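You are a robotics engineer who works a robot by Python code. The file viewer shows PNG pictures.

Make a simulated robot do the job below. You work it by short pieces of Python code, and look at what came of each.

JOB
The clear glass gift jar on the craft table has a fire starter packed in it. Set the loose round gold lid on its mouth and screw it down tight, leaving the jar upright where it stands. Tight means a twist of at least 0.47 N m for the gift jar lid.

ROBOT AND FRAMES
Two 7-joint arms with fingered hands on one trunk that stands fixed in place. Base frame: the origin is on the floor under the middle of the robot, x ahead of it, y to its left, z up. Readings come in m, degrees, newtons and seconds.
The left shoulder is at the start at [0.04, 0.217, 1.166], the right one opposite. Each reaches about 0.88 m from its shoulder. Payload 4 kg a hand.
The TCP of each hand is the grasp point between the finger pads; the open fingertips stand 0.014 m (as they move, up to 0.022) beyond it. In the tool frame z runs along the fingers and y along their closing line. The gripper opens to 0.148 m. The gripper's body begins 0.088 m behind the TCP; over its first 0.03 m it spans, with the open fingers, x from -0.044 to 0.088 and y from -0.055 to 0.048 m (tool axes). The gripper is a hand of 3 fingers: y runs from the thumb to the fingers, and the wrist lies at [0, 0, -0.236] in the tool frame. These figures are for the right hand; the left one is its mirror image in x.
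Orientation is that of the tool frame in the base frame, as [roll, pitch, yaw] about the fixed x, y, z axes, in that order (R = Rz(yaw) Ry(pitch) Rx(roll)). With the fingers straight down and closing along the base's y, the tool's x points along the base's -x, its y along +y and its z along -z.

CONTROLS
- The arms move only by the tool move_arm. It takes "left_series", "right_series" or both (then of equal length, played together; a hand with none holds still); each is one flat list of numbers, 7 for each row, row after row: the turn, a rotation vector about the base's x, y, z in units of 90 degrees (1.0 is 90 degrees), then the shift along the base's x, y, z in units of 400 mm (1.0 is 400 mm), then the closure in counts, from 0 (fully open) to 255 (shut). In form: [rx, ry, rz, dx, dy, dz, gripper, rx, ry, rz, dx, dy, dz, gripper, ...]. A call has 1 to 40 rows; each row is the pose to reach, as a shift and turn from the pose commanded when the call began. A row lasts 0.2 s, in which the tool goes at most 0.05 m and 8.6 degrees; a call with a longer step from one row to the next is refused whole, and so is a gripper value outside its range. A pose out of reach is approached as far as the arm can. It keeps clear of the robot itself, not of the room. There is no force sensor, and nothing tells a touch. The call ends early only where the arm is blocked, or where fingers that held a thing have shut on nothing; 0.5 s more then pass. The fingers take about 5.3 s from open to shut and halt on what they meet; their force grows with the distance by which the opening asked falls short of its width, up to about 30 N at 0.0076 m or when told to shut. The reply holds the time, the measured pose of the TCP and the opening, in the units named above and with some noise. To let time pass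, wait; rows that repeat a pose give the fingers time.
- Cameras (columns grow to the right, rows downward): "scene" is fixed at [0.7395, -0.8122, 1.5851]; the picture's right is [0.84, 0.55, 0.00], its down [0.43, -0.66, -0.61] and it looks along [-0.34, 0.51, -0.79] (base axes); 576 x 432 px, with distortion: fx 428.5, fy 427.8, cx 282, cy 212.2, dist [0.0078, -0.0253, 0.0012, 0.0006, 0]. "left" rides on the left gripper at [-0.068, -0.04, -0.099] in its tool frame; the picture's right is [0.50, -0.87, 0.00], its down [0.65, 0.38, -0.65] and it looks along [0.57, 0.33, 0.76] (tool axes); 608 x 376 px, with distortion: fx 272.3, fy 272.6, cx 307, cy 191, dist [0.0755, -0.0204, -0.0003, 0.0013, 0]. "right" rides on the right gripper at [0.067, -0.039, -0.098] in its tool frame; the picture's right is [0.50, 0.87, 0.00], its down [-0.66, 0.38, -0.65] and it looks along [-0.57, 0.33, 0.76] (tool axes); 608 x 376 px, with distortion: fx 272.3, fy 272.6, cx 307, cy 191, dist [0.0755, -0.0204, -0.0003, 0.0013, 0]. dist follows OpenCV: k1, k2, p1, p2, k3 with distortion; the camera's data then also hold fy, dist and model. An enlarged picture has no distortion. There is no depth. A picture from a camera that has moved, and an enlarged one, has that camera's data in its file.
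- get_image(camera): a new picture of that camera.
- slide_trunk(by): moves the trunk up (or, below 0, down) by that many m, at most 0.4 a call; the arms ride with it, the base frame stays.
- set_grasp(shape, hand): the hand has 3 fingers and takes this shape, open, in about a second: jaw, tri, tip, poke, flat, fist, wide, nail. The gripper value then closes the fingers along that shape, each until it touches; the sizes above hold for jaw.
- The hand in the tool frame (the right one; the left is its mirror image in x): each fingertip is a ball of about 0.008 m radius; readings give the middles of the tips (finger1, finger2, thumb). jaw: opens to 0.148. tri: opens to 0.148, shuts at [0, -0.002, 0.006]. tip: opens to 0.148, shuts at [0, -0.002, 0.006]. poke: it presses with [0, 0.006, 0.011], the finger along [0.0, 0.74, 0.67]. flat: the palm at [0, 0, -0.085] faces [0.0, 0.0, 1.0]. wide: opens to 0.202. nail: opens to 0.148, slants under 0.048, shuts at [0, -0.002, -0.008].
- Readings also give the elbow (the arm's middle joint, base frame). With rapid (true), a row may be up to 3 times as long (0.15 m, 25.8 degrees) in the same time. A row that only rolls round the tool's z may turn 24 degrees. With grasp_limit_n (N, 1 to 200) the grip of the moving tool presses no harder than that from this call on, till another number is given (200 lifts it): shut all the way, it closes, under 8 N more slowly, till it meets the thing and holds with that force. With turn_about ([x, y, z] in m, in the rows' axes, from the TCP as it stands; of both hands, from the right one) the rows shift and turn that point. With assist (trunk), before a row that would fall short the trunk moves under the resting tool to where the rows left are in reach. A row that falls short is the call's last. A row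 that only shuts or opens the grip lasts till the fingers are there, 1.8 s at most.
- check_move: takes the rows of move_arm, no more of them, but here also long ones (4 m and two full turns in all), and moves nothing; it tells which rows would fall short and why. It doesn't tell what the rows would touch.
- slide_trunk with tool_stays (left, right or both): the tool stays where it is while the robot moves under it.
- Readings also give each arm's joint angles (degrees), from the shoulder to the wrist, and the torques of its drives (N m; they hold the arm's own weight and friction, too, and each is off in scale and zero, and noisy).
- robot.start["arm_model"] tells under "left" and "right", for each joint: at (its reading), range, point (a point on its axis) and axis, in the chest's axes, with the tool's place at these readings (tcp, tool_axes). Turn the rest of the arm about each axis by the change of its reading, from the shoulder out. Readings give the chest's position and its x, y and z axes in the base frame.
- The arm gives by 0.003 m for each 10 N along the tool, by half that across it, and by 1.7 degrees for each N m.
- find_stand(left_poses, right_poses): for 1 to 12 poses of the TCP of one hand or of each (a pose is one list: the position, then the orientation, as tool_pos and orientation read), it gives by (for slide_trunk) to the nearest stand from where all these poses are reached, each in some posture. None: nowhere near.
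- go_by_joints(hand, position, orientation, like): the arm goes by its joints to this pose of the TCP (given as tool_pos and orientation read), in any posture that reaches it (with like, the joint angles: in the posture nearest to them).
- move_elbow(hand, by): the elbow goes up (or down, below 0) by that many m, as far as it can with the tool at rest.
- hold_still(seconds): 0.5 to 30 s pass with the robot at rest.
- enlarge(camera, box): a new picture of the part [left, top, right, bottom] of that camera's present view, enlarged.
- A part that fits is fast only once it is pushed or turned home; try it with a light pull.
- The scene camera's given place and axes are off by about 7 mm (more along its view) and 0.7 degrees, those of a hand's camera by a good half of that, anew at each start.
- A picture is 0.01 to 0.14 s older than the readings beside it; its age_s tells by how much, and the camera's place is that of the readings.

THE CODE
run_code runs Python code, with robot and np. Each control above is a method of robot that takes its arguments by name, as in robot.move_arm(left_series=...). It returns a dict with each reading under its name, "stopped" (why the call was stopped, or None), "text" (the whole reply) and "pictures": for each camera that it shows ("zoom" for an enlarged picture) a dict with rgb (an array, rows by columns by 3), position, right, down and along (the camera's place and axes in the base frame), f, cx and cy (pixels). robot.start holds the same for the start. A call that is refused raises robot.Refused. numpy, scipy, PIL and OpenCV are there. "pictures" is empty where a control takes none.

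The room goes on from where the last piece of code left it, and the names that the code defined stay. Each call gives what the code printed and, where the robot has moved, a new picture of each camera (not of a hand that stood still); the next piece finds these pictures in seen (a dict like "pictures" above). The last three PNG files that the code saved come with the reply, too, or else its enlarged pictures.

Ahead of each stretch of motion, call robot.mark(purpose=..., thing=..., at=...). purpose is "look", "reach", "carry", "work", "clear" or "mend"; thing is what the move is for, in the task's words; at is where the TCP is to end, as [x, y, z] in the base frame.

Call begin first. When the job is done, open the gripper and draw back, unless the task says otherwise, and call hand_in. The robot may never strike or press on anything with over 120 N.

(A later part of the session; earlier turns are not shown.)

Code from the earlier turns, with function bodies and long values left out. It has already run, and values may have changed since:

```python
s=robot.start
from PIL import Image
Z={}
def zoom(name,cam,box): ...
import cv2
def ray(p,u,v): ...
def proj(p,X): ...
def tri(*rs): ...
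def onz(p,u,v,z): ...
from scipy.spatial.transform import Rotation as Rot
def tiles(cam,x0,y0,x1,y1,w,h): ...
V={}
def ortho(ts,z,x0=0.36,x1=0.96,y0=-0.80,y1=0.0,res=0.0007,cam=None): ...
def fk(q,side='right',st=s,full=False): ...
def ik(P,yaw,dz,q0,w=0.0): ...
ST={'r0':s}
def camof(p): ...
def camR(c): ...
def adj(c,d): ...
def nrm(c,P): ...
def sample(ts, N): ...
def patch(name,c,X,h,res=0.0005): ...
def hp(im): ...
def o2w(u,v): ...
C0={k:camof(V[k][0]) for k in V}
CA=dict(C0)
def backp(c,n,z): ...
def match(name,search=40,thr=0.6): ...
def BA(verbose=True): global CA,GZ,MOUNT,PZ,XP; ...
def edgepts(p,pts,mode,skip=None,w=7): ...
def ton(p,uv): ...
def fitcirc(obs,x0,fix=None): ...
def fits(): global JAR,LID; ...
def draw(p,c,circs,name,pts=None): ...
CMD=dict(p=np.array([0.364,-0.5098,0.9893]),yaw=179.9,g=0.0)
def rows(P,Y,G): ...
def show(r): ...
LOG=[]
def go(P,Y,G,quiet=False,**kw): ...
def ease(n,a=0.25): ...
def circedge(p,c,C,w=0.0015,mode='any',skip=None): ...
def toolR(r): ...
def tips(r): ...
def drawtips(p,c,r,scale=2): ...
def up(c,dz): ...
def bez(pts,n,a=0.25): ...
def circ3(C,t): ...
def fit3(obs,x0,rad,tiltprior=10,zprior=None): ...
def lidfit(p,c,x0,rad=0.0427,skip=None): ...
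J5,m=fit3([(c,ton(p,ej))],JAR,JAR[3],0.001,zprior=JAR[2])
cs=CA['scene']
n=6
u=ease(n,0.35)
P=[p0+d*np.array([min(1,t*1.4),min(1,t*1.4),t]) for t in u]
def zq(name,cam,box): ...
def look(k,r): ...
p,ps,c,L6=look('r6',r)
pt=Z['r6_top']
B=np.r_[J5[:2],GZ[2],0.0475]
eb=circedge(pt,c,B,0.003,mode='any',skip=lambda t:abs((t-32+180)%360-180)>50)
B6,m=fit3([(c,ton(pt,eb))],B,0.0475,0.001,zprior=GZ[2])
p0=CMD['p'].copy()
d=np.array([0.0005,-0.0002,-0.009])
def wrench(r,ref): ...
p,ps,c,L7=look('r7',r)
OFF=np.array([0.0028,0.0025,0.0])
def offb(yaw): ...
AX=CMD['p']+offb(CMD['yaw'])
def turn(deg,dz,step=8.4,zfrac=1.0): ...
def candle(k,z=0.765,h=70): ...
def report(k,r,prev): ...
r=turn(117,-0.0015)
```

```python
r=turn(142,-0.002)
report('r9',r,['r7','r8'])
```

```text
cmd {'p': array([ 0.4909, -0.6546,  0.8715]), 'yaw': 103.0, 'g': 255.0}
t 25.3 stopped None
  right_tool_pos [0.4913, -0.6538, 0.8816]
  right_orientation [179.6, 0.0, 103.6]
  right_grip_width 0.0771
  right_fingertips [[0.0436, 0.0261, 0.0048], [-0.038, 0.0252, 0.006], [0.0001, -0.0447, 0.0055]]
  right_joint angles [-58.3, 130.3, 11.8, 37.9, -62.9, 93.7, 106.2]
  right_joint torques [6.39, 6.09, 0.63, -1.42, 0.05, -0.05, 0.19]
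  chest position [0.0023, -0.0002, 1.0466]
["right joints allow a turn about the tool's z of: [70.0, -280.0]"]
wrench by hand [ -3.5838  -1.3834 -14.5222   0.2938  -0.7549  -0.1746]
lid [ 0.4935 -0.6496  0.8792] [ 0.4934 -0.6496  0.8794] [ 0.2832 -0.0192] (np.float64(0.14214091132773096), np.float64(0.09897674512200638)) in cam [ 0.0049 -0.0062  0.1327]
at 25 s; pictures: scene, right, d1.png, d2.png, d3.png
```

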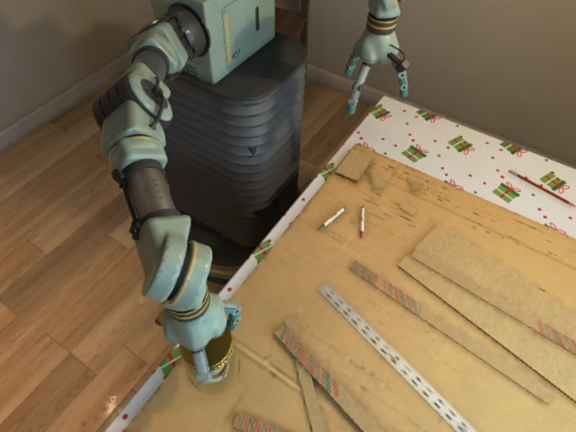

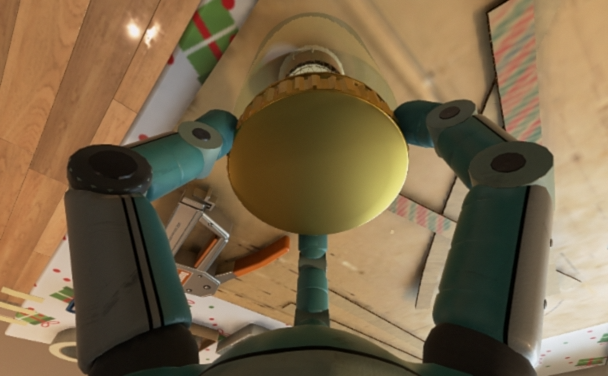

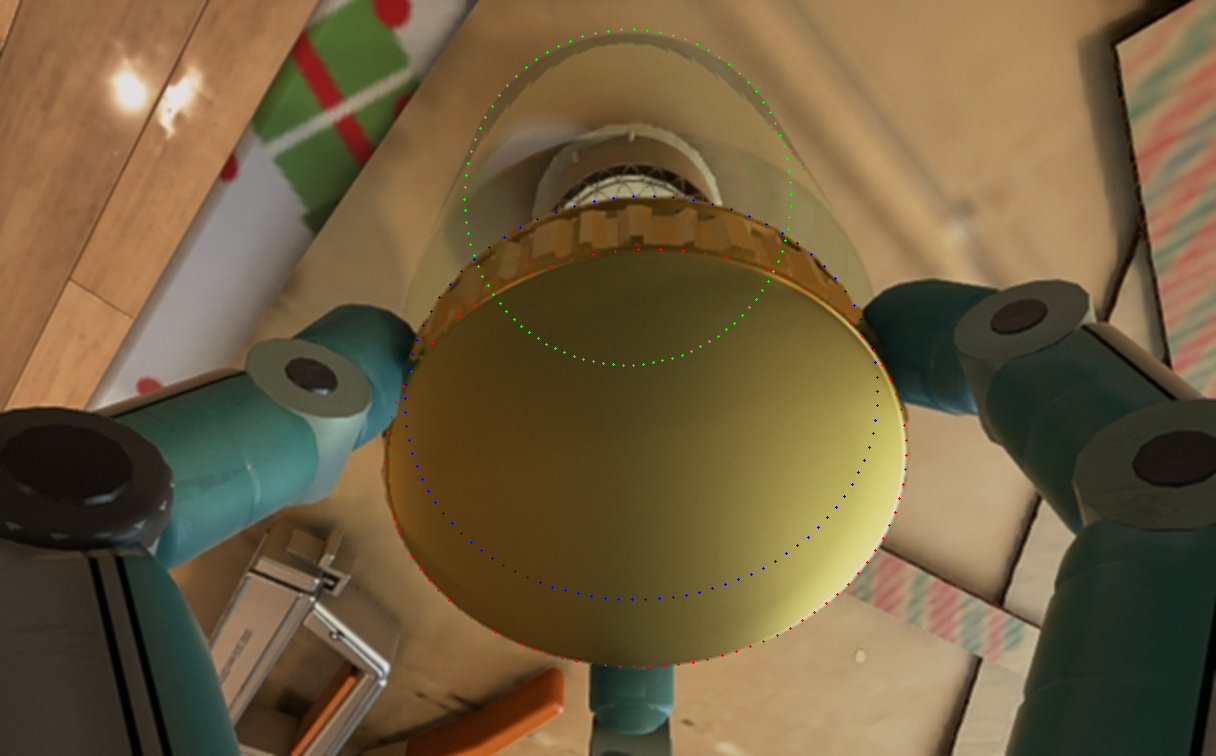

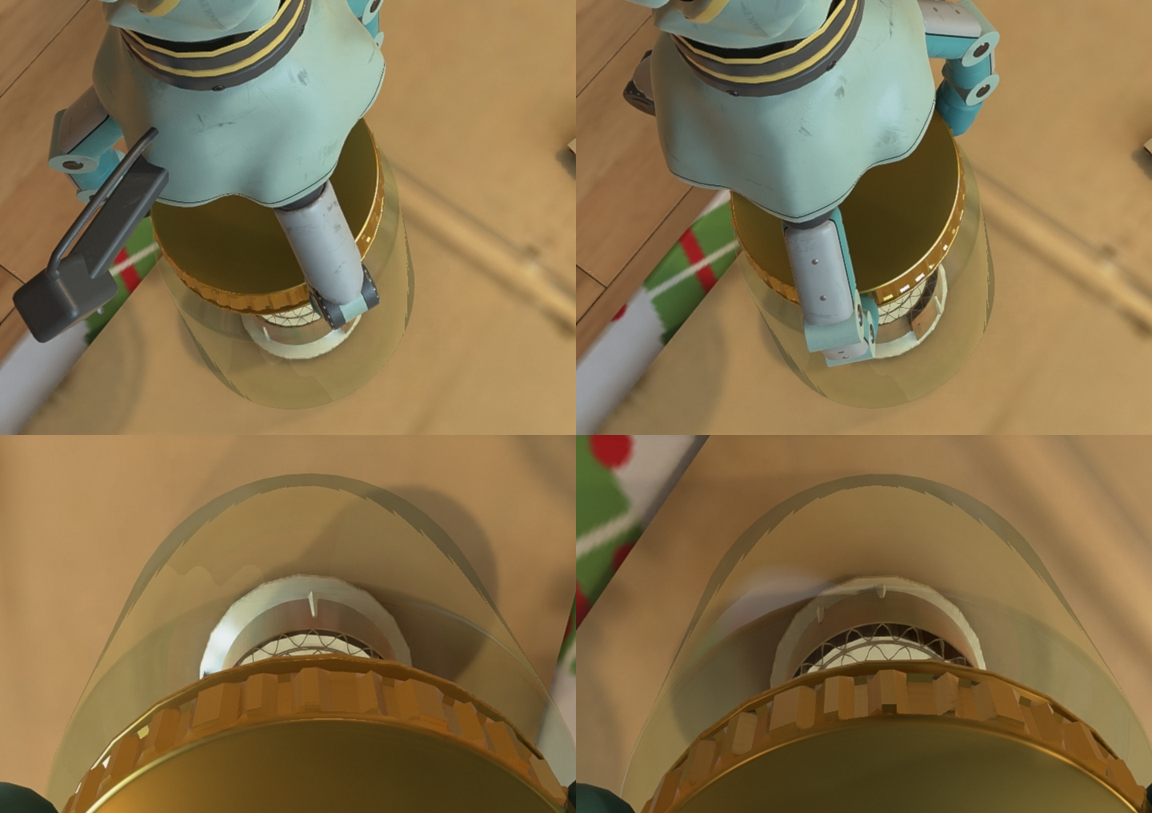

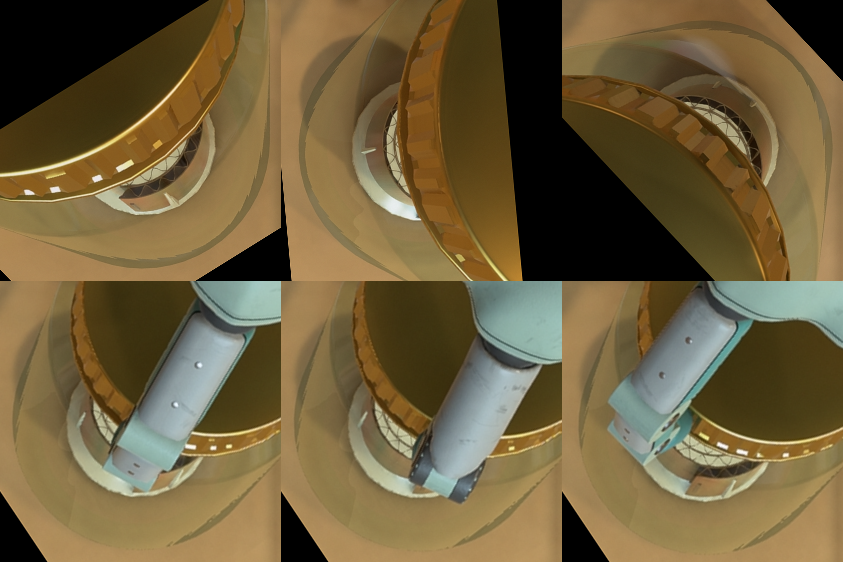

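```python
r=turn(28,-0.006,step=5.6,zfrac=0.5)
report('r10',r,['r7','r9'])
```

```text
cmd {'p': array([ 0.4895, -0.6534,  0.8655]), 'yaw': 75.0, 'g': 255.0}
t 26.9 stopped None
  right_tool_pos [0.4905, -0.6501, 0.8814]
  right_orientation [179.4, 0.1, 75.9]
  right_grip_width 0.0775
  right_fingertips [[0.0459, 0.024, 0.0048], [-0.0362, 0.0238, 0.0046], [0.0003, -0.0451, 0.0047]]
  right_joint angles [-57.1, 130.9, 8.4, 39.9, -59.7, 91.3, 134.8]
  right_joint torques [3.12, 3.88, -0.65, 0.89, 0.19, -0.16, 0.27]
  chest position [0.0018, 0.0013, 1.0474]
["right joints allow a turn about the tool's z of: [40.0, -310.0]"]
wrench by hand [ -3.5425  -1.5995 -23.7192   0.2779  -1.0218  -0.2473]
lid [ 0.4918 -0.6469  0.8789] [ 0.4919 -0.6467  0.8792] [0.3079 0.3467] (np.float64(0.21872927048081914), np.float64(0.21615165561930313)) in cam [ 0.0043 -0.0067  0.1318]
at 27 s; pictures: scene, right, d1.png, d2.png, d3.png
```

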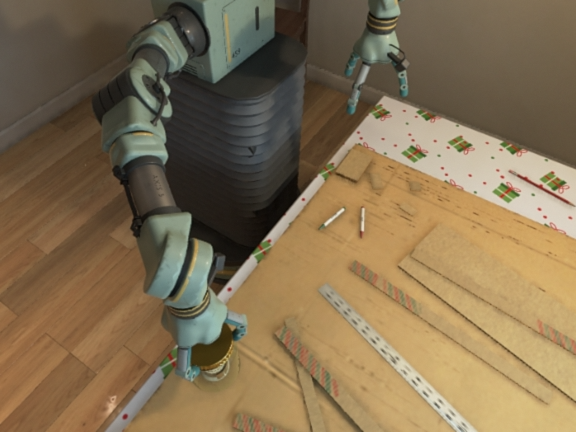

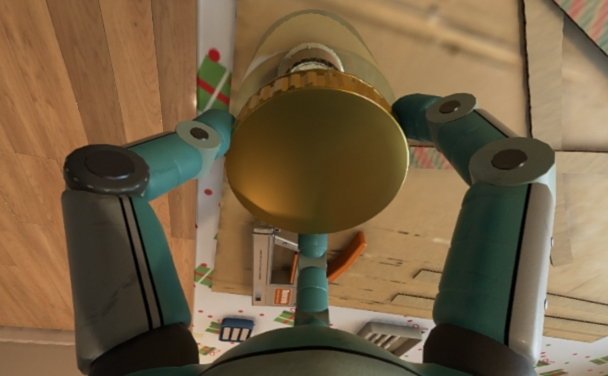

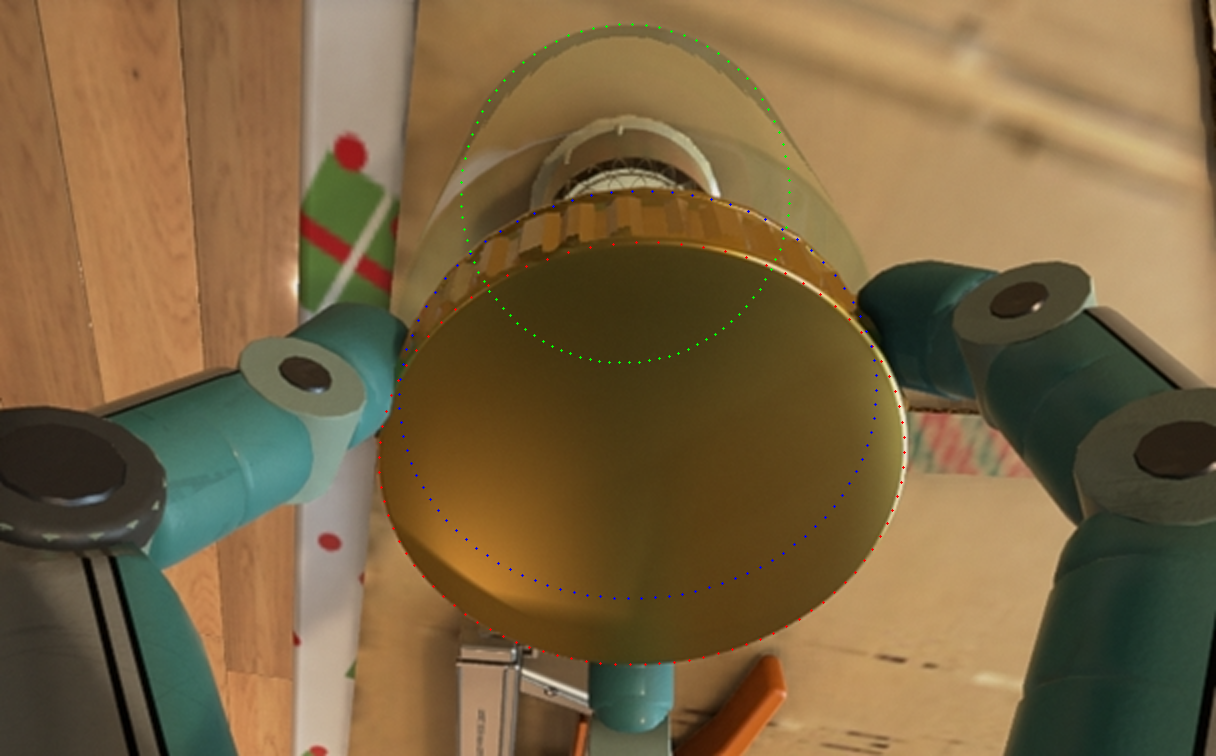

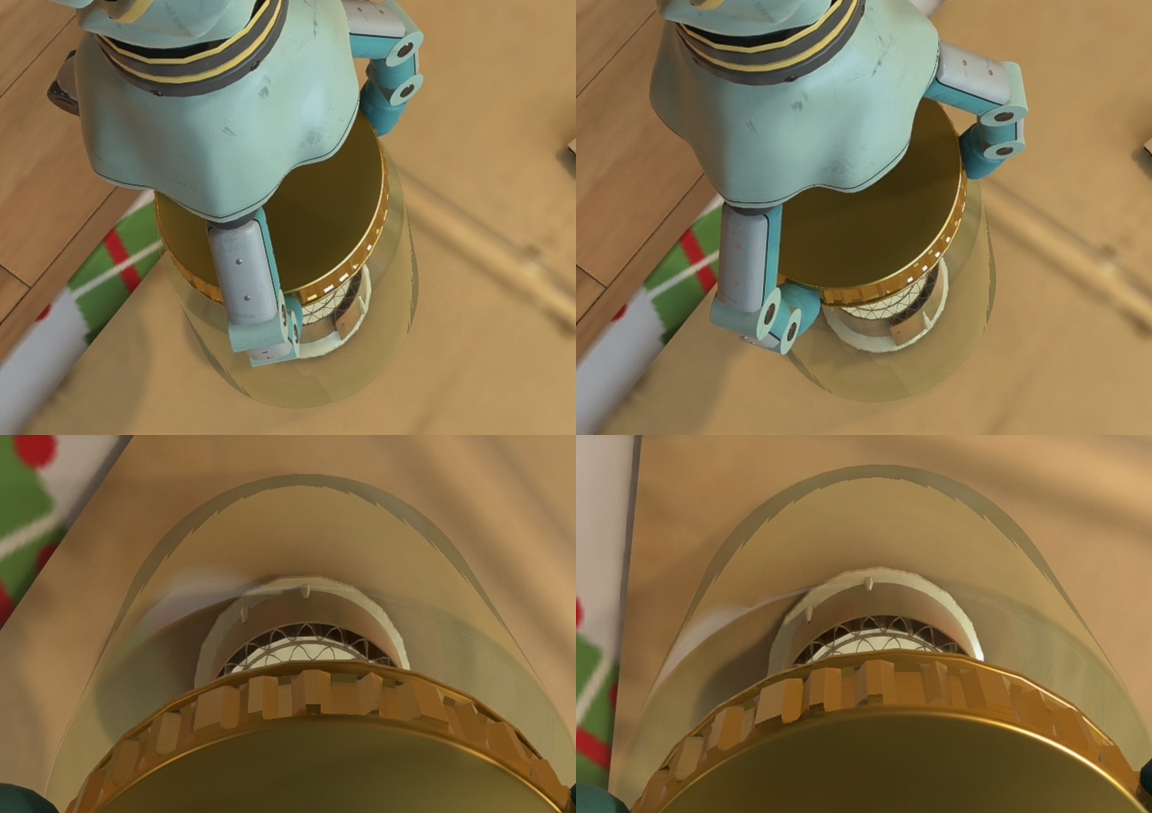

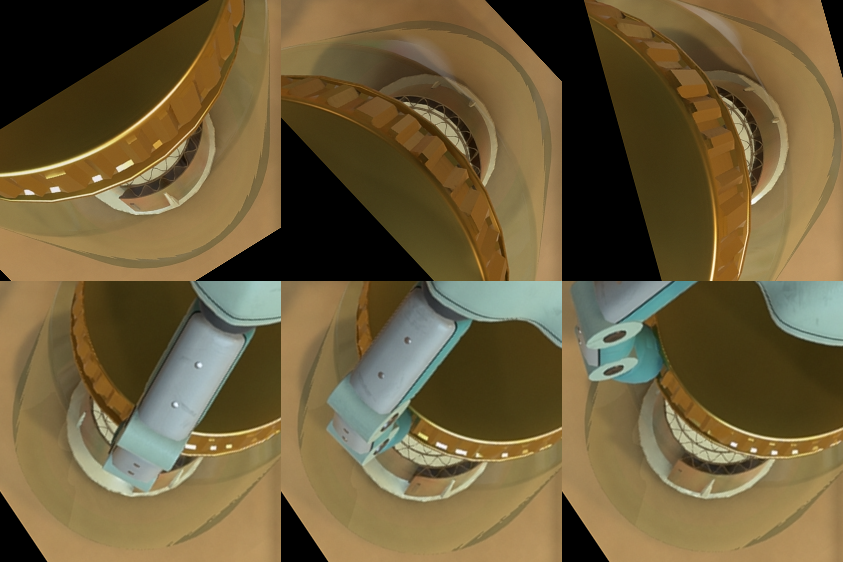

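```python
LC={}
def centres(k):
    c=CA[k];p=Z[k+'_lid'];L=lidfit(p,c,c['position']+camR(c)@np.array([0.0043,-0.0067,0.1318]))[0]
    az=np.degrees(np.arctan2(-c['along'][1],-c['along'][0]));pt=Z[k+'_top']
    zb=GZ[2];B=np.r_[L[:2],zb,0.0475]
    eb=circedge(pt,c,B,0.0015,skip=lambda t:abs((t-az+180)%360-180)>55)
    B,m=fit3([(c,ton(pt,eb))],B,0.0475,0.001,zprior=zb);LC[k]=(L,B,az);return LC[k]
def unwrap(p,c,ctr,rz0,rz1,a0,a1,n=60,da=0.1):
    a=np.radians(np.arange(a0,a1,da))[None,:];t=np.linspace(0,1,n)[:,None]
    rr=rz0[0]+(rz1[0]-rz0[0])*t;z=rz0[1]+(rz1[1]-rz0[1])*t
    N=nrm(c,np.stack([ctr[0]+rr*np.cos(a),ctr[1]+rr*np.sin(a),z+0*a],-1))
    return cv2.remap(p['rgb'],(N[...,0]*p['f']+p['cx']).astype(np.float32),(N[...,1]*p['f']+p['cy']).astype(np.float32),cv2.INTER_CUBIC)
def strips(k):
    L,B,az=centres(k);pt=Z[k+'_top'];c=CA[k]
    a=unwrap(pt,c,L,(0.0435,L[2]-0.022),(0.0435,L[2]),az-50,az+50)[:,:1000]
    b=unwrap(pt,c,B,(0.030,0.752),(0.008,0.752),az-50,az+50,n=100)[:,:1000]
    return a,b
def sheet(ks):
    S=[strips(k) for k in ks];im=np.vstack([x[0] for x in S]+[x[1] for x in S]).copy()
    im=np.clip(im*1.5,0,255).astype(np.uint8)
    for x in range(0,1000,100): im[::6,x]=(255,0,0)
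    Image.fromarray(im).save('d3.png');return S
S=sheet(['r9','r10'])
for k in ('r9','r10'): print(k,LC[k])
for cmd,r in LOG: print(round(cmd['p'][2],4),round(r['right_tool_pos'][2]-cmd['p'][2],4),round((r['right_orientation'][2]-cmd['yaw']+180)%360-180,2),r['right_joint torques'],r['chest axes'][2])
zoom('s10','scene',[170,325,266,397]);
```

```text
r9 (array([ 0.4935, -0.6496,  0.8792,  0.0427,  0.    , -0.    ]), array([ 0.494 , -0.65  ,  0.7466,  0.0475,  0.    ,  0.    ]), np.float64(133.99656045807592))
r10 (array([ 0.4918, -0.6469,  0.8789,  0.0427,  0.    ,  0.    ]), array([ 0.4918, -0.6468,  0.7466,  0.0475,  0.    ,  0.    ]), np.float64(106.527634759974))
0.835 0.0024 0.1 [11.73, 5.9, 4.88, -2.67, -0.12, -0.2, 0.01] [0.0047, -0.0014, 1.0]
0.7655 0.005 0.1 [10.53, 5.29, 4.04, -1.81, 0.0, -0.25, -0.02] [0.0044, -0.0011, 1.0]
0.767 0.0022 0.1 [11.48, 4.73, 4.79, -2.47, -0.03, -0.09, -0.04] [0.0047, -0.0013, 1.0]
0.922 0.0028 0.1 [10.44, 11.62, 2.69, -4.96, 0.14, 0.01, -0.03] [0.0045, -0.0022, 1.0]
0.884 0.0018 0.0 [11.32, 11.65, 3.76, -4.79, 0.06, -0.13, 0.01] [0.0046, -0.0025, 1.0]
0.875 0.0093 0.1 [6.16, 9.8, 2.32, -1.91, 0.91, -0.13, -0.04] [0.003, -0.0008, 1.0]
0.8735 0.0104 0.4 [5.72, 7.09, 1.14, -1.44, 0.24, 0.16, 0.05] [0.0034, -0.0006, 1.0]
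0.8715 0.0101 0.6 [6.39, 6.09, 0.63, -1.42, 0.05, -0.05, 0.19] [0.0033, -0.0006, 1.0]
0.8655 0.0159 0.9 [3.12, 3.88, -0.65, 0.89, 0.19, -0.16, 0.27] [0.0021, 0.0007, 1.0]
s10 (435, 576, 3) {'position': array([ 0.7395, -0.8122,  1.5851]), 'right': array([0.8358, 0.5491, 0.    ]), 'down': array([ 0.434 , -0.6606, -0.6125]), 'along': array([-0.3363,  0.5119, -0.7904]), 'f': 2573.2, 'cx': 672.1, 'cy': -676.0, 'age_s': 0.044}
at 27 s; pictures: d3.png, s10.png
```

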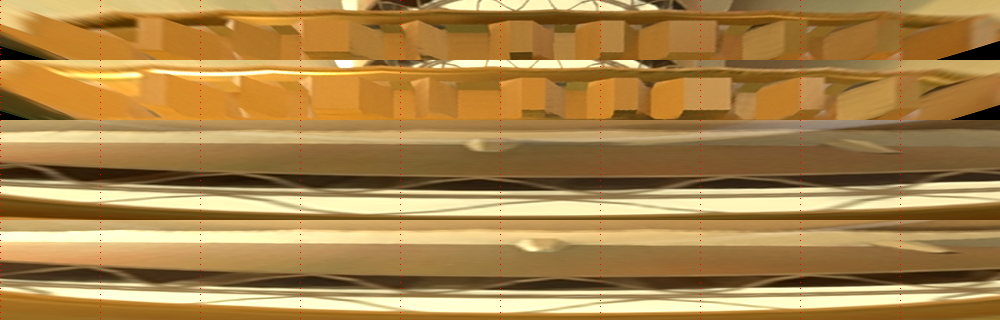

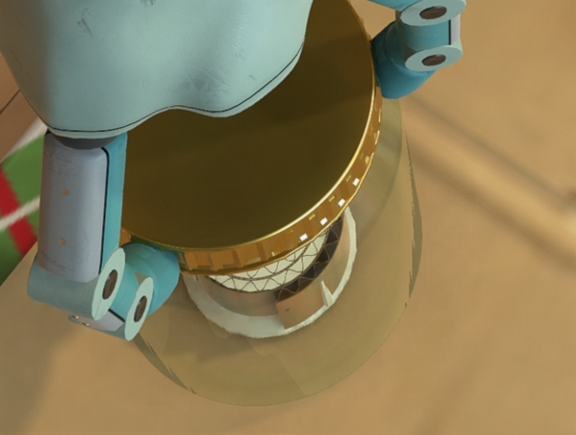

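```python
CMD['tilt']=np.zeros(2)
def Rc(yaw,tilt): return Rot.from_rotvec(np.radians([tilt[0],tilt[1],0]))*Rot.from_euler('z',yaw,degrees=True)
def go2(P,Y,T,G,**kw):
    R0=Rc(CMD['yaw'],CMD['tilt']);out=[]
    for p,y,t,g in zip(P,Y,T,G): out+=[*(np.degrees((Rc(y,t)*R0.inv()).as_rotvec())/90),*((np.array(p)-CMD['p'])/0.4),g]
    r=robot.move_arm(right_series=[float(v) for v in out],**kw)
    CMD.update(p=np.array(P[-1],float),yaw=float(Y[-1]),g=float(G[-1]),tilt=np.array(T[-1],float));LOG.append((dict(CMD),r));print('cmd',CMD);show(r);return r
def twist(degs,dzs,tilt=None):
    degs=np.array(degs,float);dzs=np.array(dzs,float);n=len(degs)
    Y=CMD['yaw']-degs;z0=CMD['p'][2];t0=CMD['tilt'];t1=t0 if tilt is None else np.array(tilt)
    w=dzs/dzs[-1] if dzs[-1] else np.arange(1,n+1)/n
    return go2([np.r_[AX[:2],z0+d]-offb(y) for d,y in zip(dzs,Y)],Y,[t0+(t1-t0)*k for k in w],[255]*n)
robot.mark(purpose='work',thing='gold lid',at=[0.490,-0.650,0.880])
r=twist([0,0,1,3,6,8],[-0.004,-0.008,-0.011,-0.013,-0.013,-0.013],[0.45,0.9])
report('r11',r,['r9','r10']);S=sheet(['r9','r10','r11']);print(LC['r11'])
```

```text
cmd {'p': array([ 0.4893, -0.6529,  0.8525]), 'yaw': 67.0, 'g': 255.0, 'tilt': array([0.45, 0.9 ])}
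t 28.8 stopped None
  right_tool_pos [0.4902, -0.6498, 0.8782]
  right_orientation [179.7, -0.3, 68.3]
  right_grip_width 0.0774
  right_fingertips [[0.0474, 0.0216, 0.0048], [-0.0366, 0.0239, 0.0035], [0.0002, -0.0466, 0.0052]]
  right_joint angles [-59.9, 131.7, 8.2, 36.3, -57.8, 93.3, 139.8]
  right_joint torques [-3.48, 1.46, -0.34, 7.64, 1.54, 0.57, 0.38]
  chest position [-0.0012, 0.0026, 1.0469]
["right joints allow a turn about the tool's z of: [30.0, -310.0]"]
wrench by hand [ -3.0969   4.3244 -42.9902   0.1725  -1.5001  -0.3599]
lid [ 0.4917 -0.6483  0.8776] [ 0.4915 -0.6483  0.8776] [ 0.1261 -0.4535] (np.float64(0.1729593197724623), np.float64(0.12329107378042034)) in cam [ 0.0035 -0.0062  0.1298]
(array([ 0.4917, -0.6483,  0.8776,  0.0427,  0.    , -0.    ]), array([ 0.4917, -0.6482,  0.7466,  0.0475,  0.    ,  0.    ]), np.float64(98.63847576400913))
at 29 s; pictures: scene, right, d1.png, d2.png, d3.png
```

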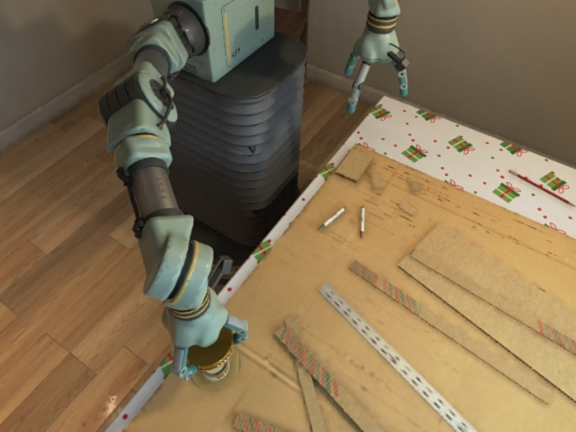

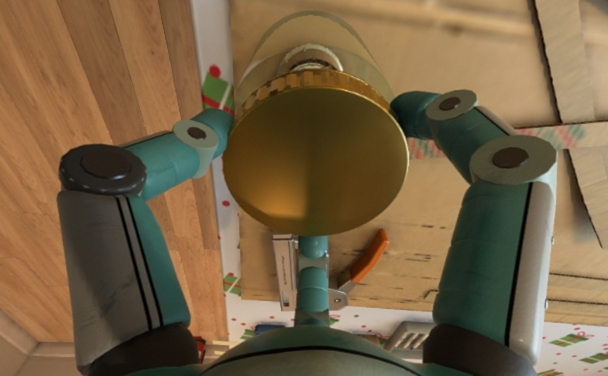

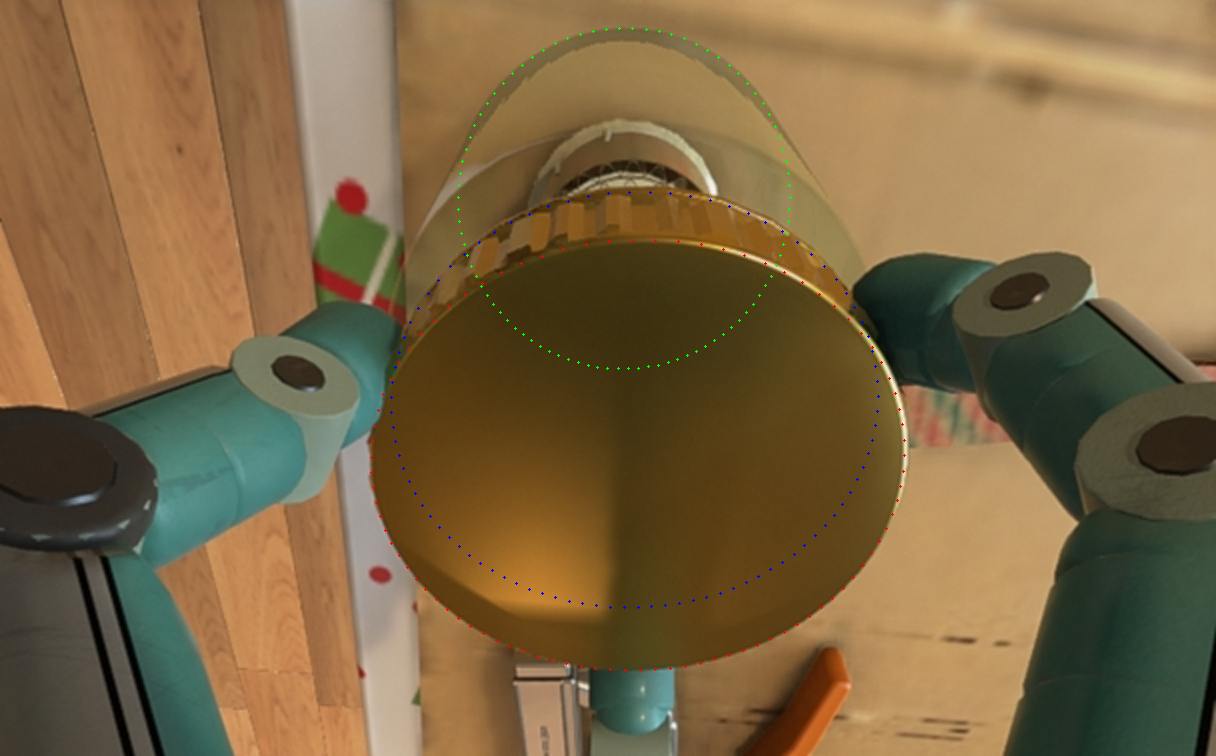

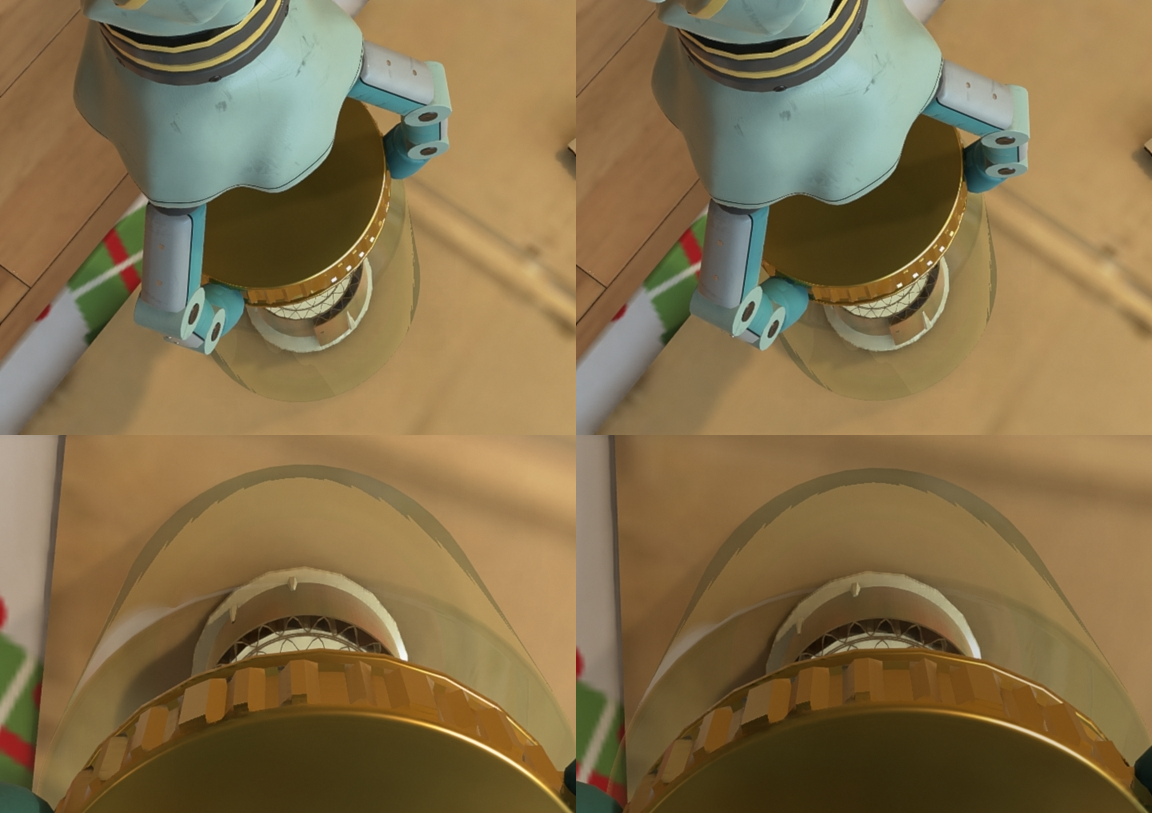

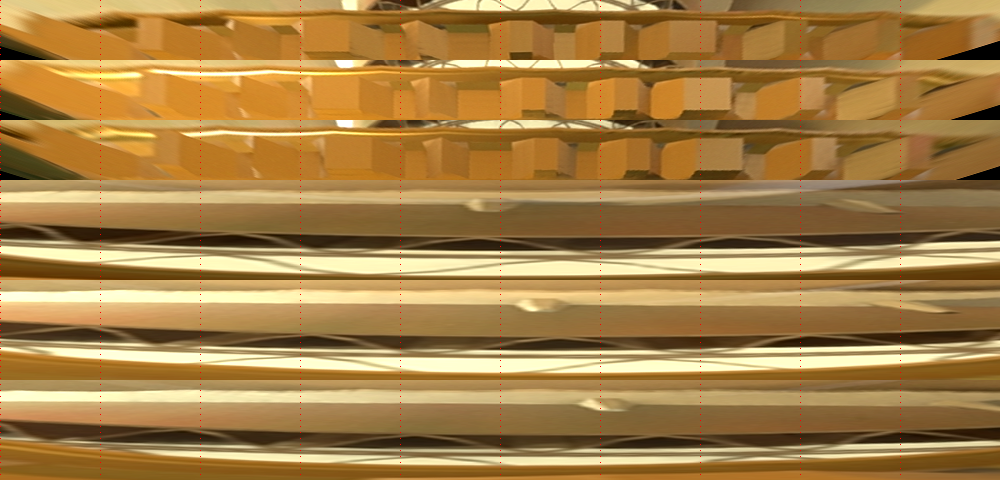

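```python
def wristM(r):
    P,R,ax,pt=fk(r['right_joint angles'],st=r,full=True)
    M=np.linalg.solve(ax[4:],np.array(r['right_joint torques'][4:])-[0.0,-0.11,-0.03])
    return M,np.array([-M[1],M[0]])/0.236
for k in ('r5','r6','r7','r8','r9','r10','r11'): print(k,*wristM(ST[k]))
def basefit(k):
    ps=Z[k+'_s'];B=np.r_[JAR[:2]+[0,0.002],GZ[2],0.047]
    for w in (0.004,0.002):
        e=circedge(ps,cs,B,w,skip=lambda t:abs((t+33+180)%360-180)>85);B,m=fit3([(cs,ton(ps,e))],B,0.047,0.001,zprior=GZ[2])
    return B[:2],m
for k in ('r6','r7','r8','r9','r10','r11'): print(k,basefit(k))
```

```text
r5 [ 0.158  -0.0094  0.0005] [0.04   0.6695]
r6 [ 0.0112 -0.099  -0.0398] [0.4195 0.0474]
r7 [ 0.5879 -0.8922  0.0193] [3.7806 2.491 ]
r8 [ 0.2867  0.0402 -0.0784] [-0.1701  1.215 ]
r9 [-0.029  -0.0611 -0.2204] [ 0.2589 -0.1229]
r10 [-0.0632 -0.3406 -0.299 ] [ 1.4432 -0.2679]
r11 [ 1.1432 -0.9696 -0.4015] [4.1084 4.8442]
r6 (array([ 0.4923, -0.6507]), np.float64(0.28315527340161406))
r7 (array([ 0.4933, -0.6499]), np.float64(0.24061536807418182))
r8 (array([ 0.4934, -0.65  ]), np.float64(0.1944326787841552))
r9 (array([ 0.4945, -0.6488]), np.float64(0.2407303745153959))
r10 (array([ 0.4936, -0.6465]), np.float64(0.2188787955201242))
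r11 (array([ 0.4937, -0.6458]), np.float64(0.20947924734287734))
at 29 s; pictures: none, as the robot has not moved
```

```python
def twist2(degs,w,d):
    global AX
    degs=np.array(degs,float);d=np.array(d);n=len(degs);Y=CMD['yaw']-degs;a0=np.r_[AX[:2],CMD['p'][2]]
    r=go2([a0+d*k-offb(y) for k,y in zip(w,Y)],Y,[CMD['tilt']]*n,[255]*n);AX=a0+d*w[-1];return r
robot.mark(purpose='work',thing='gold lid',at=[0.490,-0.650,0.877])
r=twist2([0,1,3,6,9,12],[0.4,0.8,1,1,1,1],[-0.0026,-0.0038,-0.008])
print(wristM(r))
report('r12',r,['r10','r11']);S=sheet(['r9','r10','r11','r12']);print(LC['r12'],basefit('r12'))
```

```text
cmd {'p': array([ 0.4864, -0.656 ,  0.8445]), 'yaw': 55.0, 'g': 255.0, 'tilt': array([0.45, 0.9 ])}
t 30.3 stopped None
  right_tool_pos [0.4886, -0.6516, 0.8679]
  right_orientation [-179.9, -0.8, 56.5]
  right_grip_width 0.0757
  right_fingertips [[0.0475, 0.0185, 0.0042], [-0.0326, 0.0239, 0.0031], [0.0004, -0.0435, 0.0041]]
  right_joint angles [-60.3, 131.3, 7.2, 37.3, -55.6, 91.4, 151.8]
  right_joint torques [-2.11, 0.35, -1.94, 4.22, -0.28, -0.39, 0.33]
  chest position [0.0006, 0.002, 1.0468]
["right joints allow a turn about the tool's z of: [20.0, -330.0]"]
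(array([-0.5337, -0.1189, -0.3671]), array([ 0.5038, -2.2613]))
wrench by hand [ -5.1231  -2.549  -36.3293   0.1767  -1.1807  -0.3239]
lid [ 0.4903 -0.6482  0.8646] [ 0.49   -0.6479  0.8653] [ 0.7677 -0.6493] (np.float64(0.5685646556102228), np.float64(0.5411058614306803)) in cam [ 0.0032 -0.0061  0.1326]
(array([ 0.4904, -0.648 ,  0.8648,  0.0427,  0.    , -0.    ]), array([ 0.4918, -0.648 ,  0.7466,  0.0475, -0.    ,  0.    ]), np.float64(86.83401522357174)) (array([ 0.4943, -0.6454]), np.float64(0.21508558254953666))
at 30 s; pictures: scene, right, d1.png, d2.png, d3.png
```

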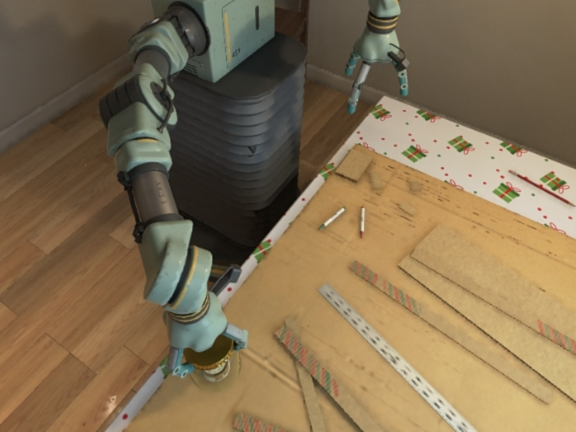

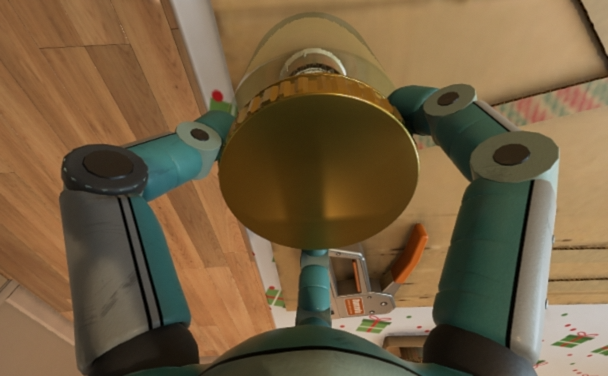

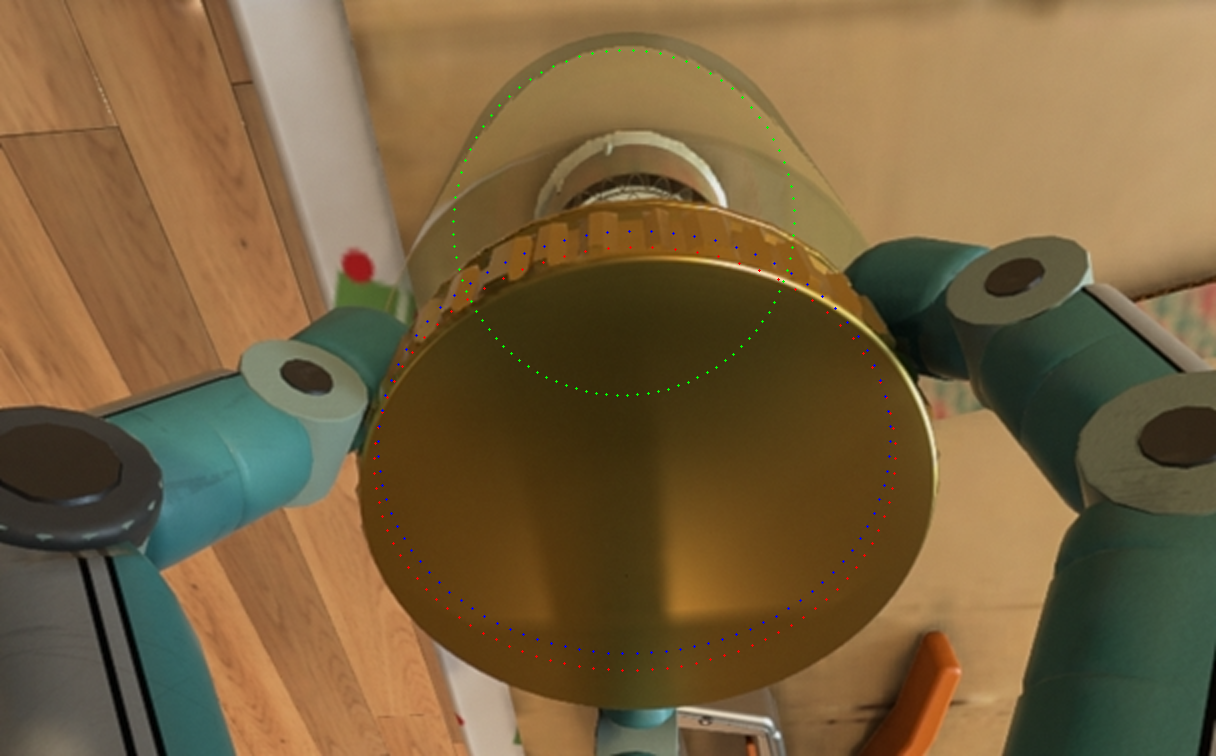

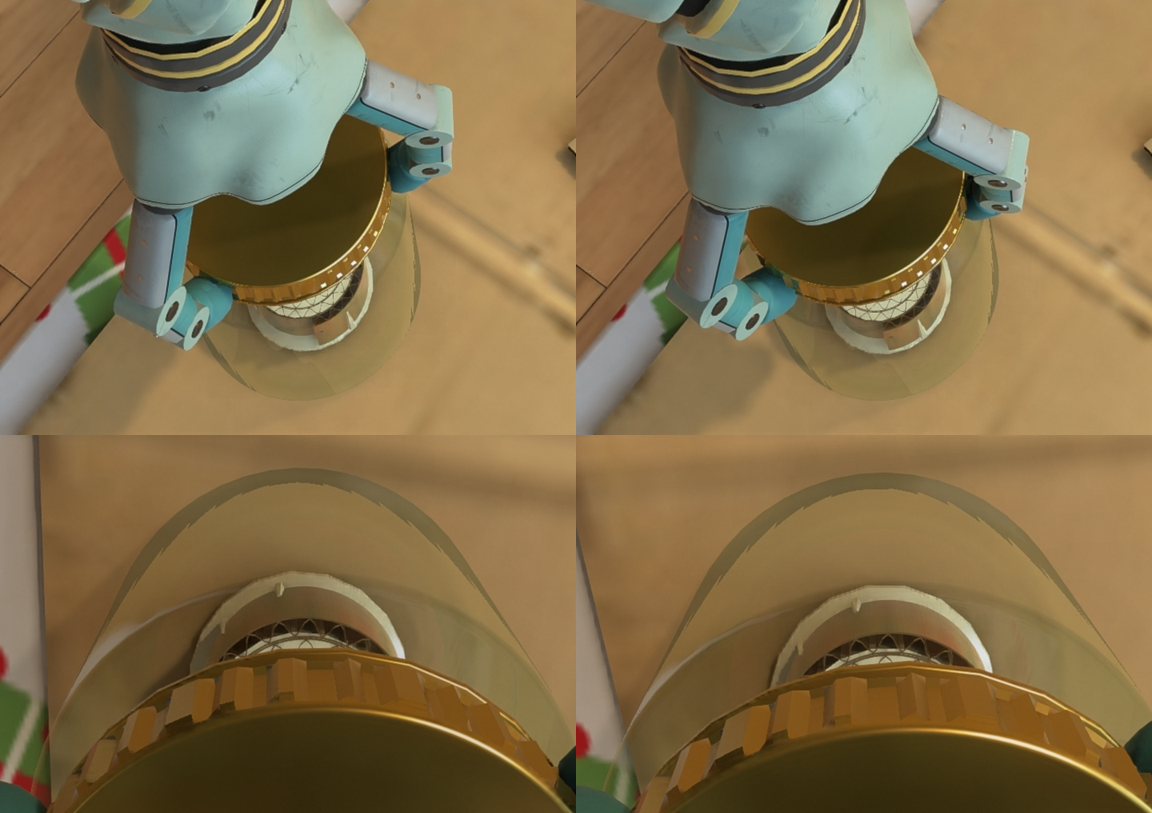

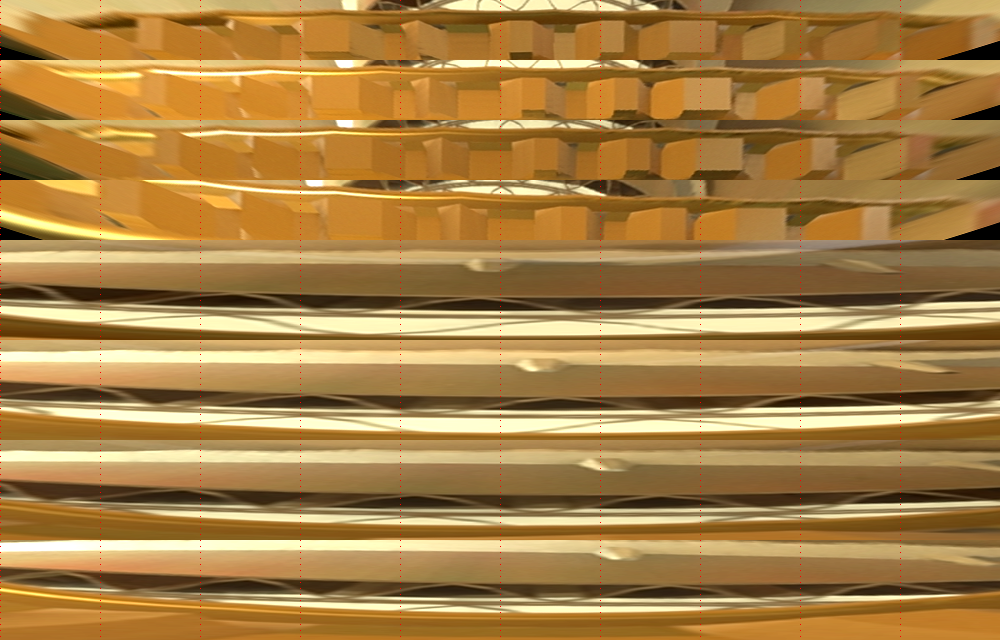

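```python
T=tips(s)[1];n_=nrm(CA['scene'],T)
p=max(V['scene'],key=lambda p:min(n_[0]*p['f']+p['cx'],575-n_[0]*p['f']-p['cx'],n_[1]*p['f']+p['cy'],434-n_[1]*p['f']-p['cy']))
c=up(CA['scene'],0.0045);R=toolR(s);P0=np.array(s['right_tool_pos'])+[-0.001,0,0.0005]
er=R@np.array([-0.866,0.5,0]);ez=R[:,2];et=np.cross(ez,er)
if et@(c['position']-P0)<0: et=-et
def onf(uv,off):
    n=ton(p,uv);d=c['along']+n[0]*c['right']+n[1]*c['down'];X=c['position']+d*((P0+off*et-c['position'])@et)/(d@et)-P0
    return np.array([X@er,X@ez])
for nm,uv,off in (('PIP',(358,185),.009),('DIP',(397,247),.009),('base side',(272,90),.009),('side low',(338,163),.009)): print(nm,onf(uv,off))
im=np.ascontiguousarray(cv2.resize(p['rgb'],None,fx=2.5,fy=2.5,interpolation=cv2.INTER_CUBIC))
for rr in np.arange(0.02,0.091,0.01):
    for zz in np.arange(-0.10,0.011,0.01):
        u=(nrm(c,P0+rr*er+zz*ez)*p['f']+[p['cx'],p['cy']])*2.5+.75
        cv2.circle(im,tuple(int(round(k)) for k in u),2,(255,0,0) if abs(rr-0.04)<1e-6 else (255,255,0),-1)
Image.fromarray(im).save('d1.png')
k='r12';c=CA[k];pl=Z[k+'_lid']
C,m=fit3([(c,ton(pl,np.array([(655,257),(850,322),(937,470),(850,640),(640,709),(440,635),(362,490),(450,322)])/2))],[.494,-.65,.877],0.0427,0.001)
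L12=lidfit(pl,c,C)[0];print(L12,camR(c).T@(L12[:3]-c['position']))
LIN={'r12':camR(c).T@(L12[:3]-c['position'])}
def centres(k):
    c=CA[k];p=Z[k+'_lid'];L=lidfit(p,c,c['position']+camR(c)@LIN.get(k,np.array([0.0043,-0.0067,0.1318])))[0]
    az=np.degrees(np.arctan2(-c['along'][1],-c['along'][0]));pt=Z[k+'_top']
    zb=GZ[2];B=np.r_[L[:2],zb,0.0475]
    eb=circedge(pt,c,B,0.0015,skip=lambda t:abs((t-az+180)%360-180)>55)
    B,m=fit3([(c,ton(pt,eb))],B,0.0475,0.001,zprior=zb);LC[k]=(L,B,az);return LC[k]
S=sheet(['r10','r11','r12']);print(LC['r12'])
zoom('lefthand','scene',[325,20,445,120]);
```

```text
PIP [ 0.0674 -0.0463]
DIP [ 0.0786 -0.0166]
base side [ 0.043  -0.0872]
side low [ 0.0615 -0.0562]
[ 0.4919 -0.6448  0.8773  0.0427  0.     -0.    ] [ 0.0046 -0.0006  0.1207]
(array([ 0.4919, -0.6448,  0.8772,  0.0427,  0.    , -0.    ]), array([ 0.4918, -0.6444,  0.7466,  0.0475,  0.    ,  0.    ]), np.float64(86.83401522357174))
lefthand (435, 576, 3) {'position': array([ 0.7395, -0.8122,  1.5851]), 'right': array([0.8358, 0.5491, 0.    ]), 'down': array([ 0.434 , -0.6606, -0.6125]), 'along': array([-0.3363,  0.5119, -0.7904]), 'f': 1854.8, 'cx': -157.9, 'cy': 834.9, 'age_s': 0.04}
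at 30 s; pictures: d1.png, d3.png, lefthand.png
```

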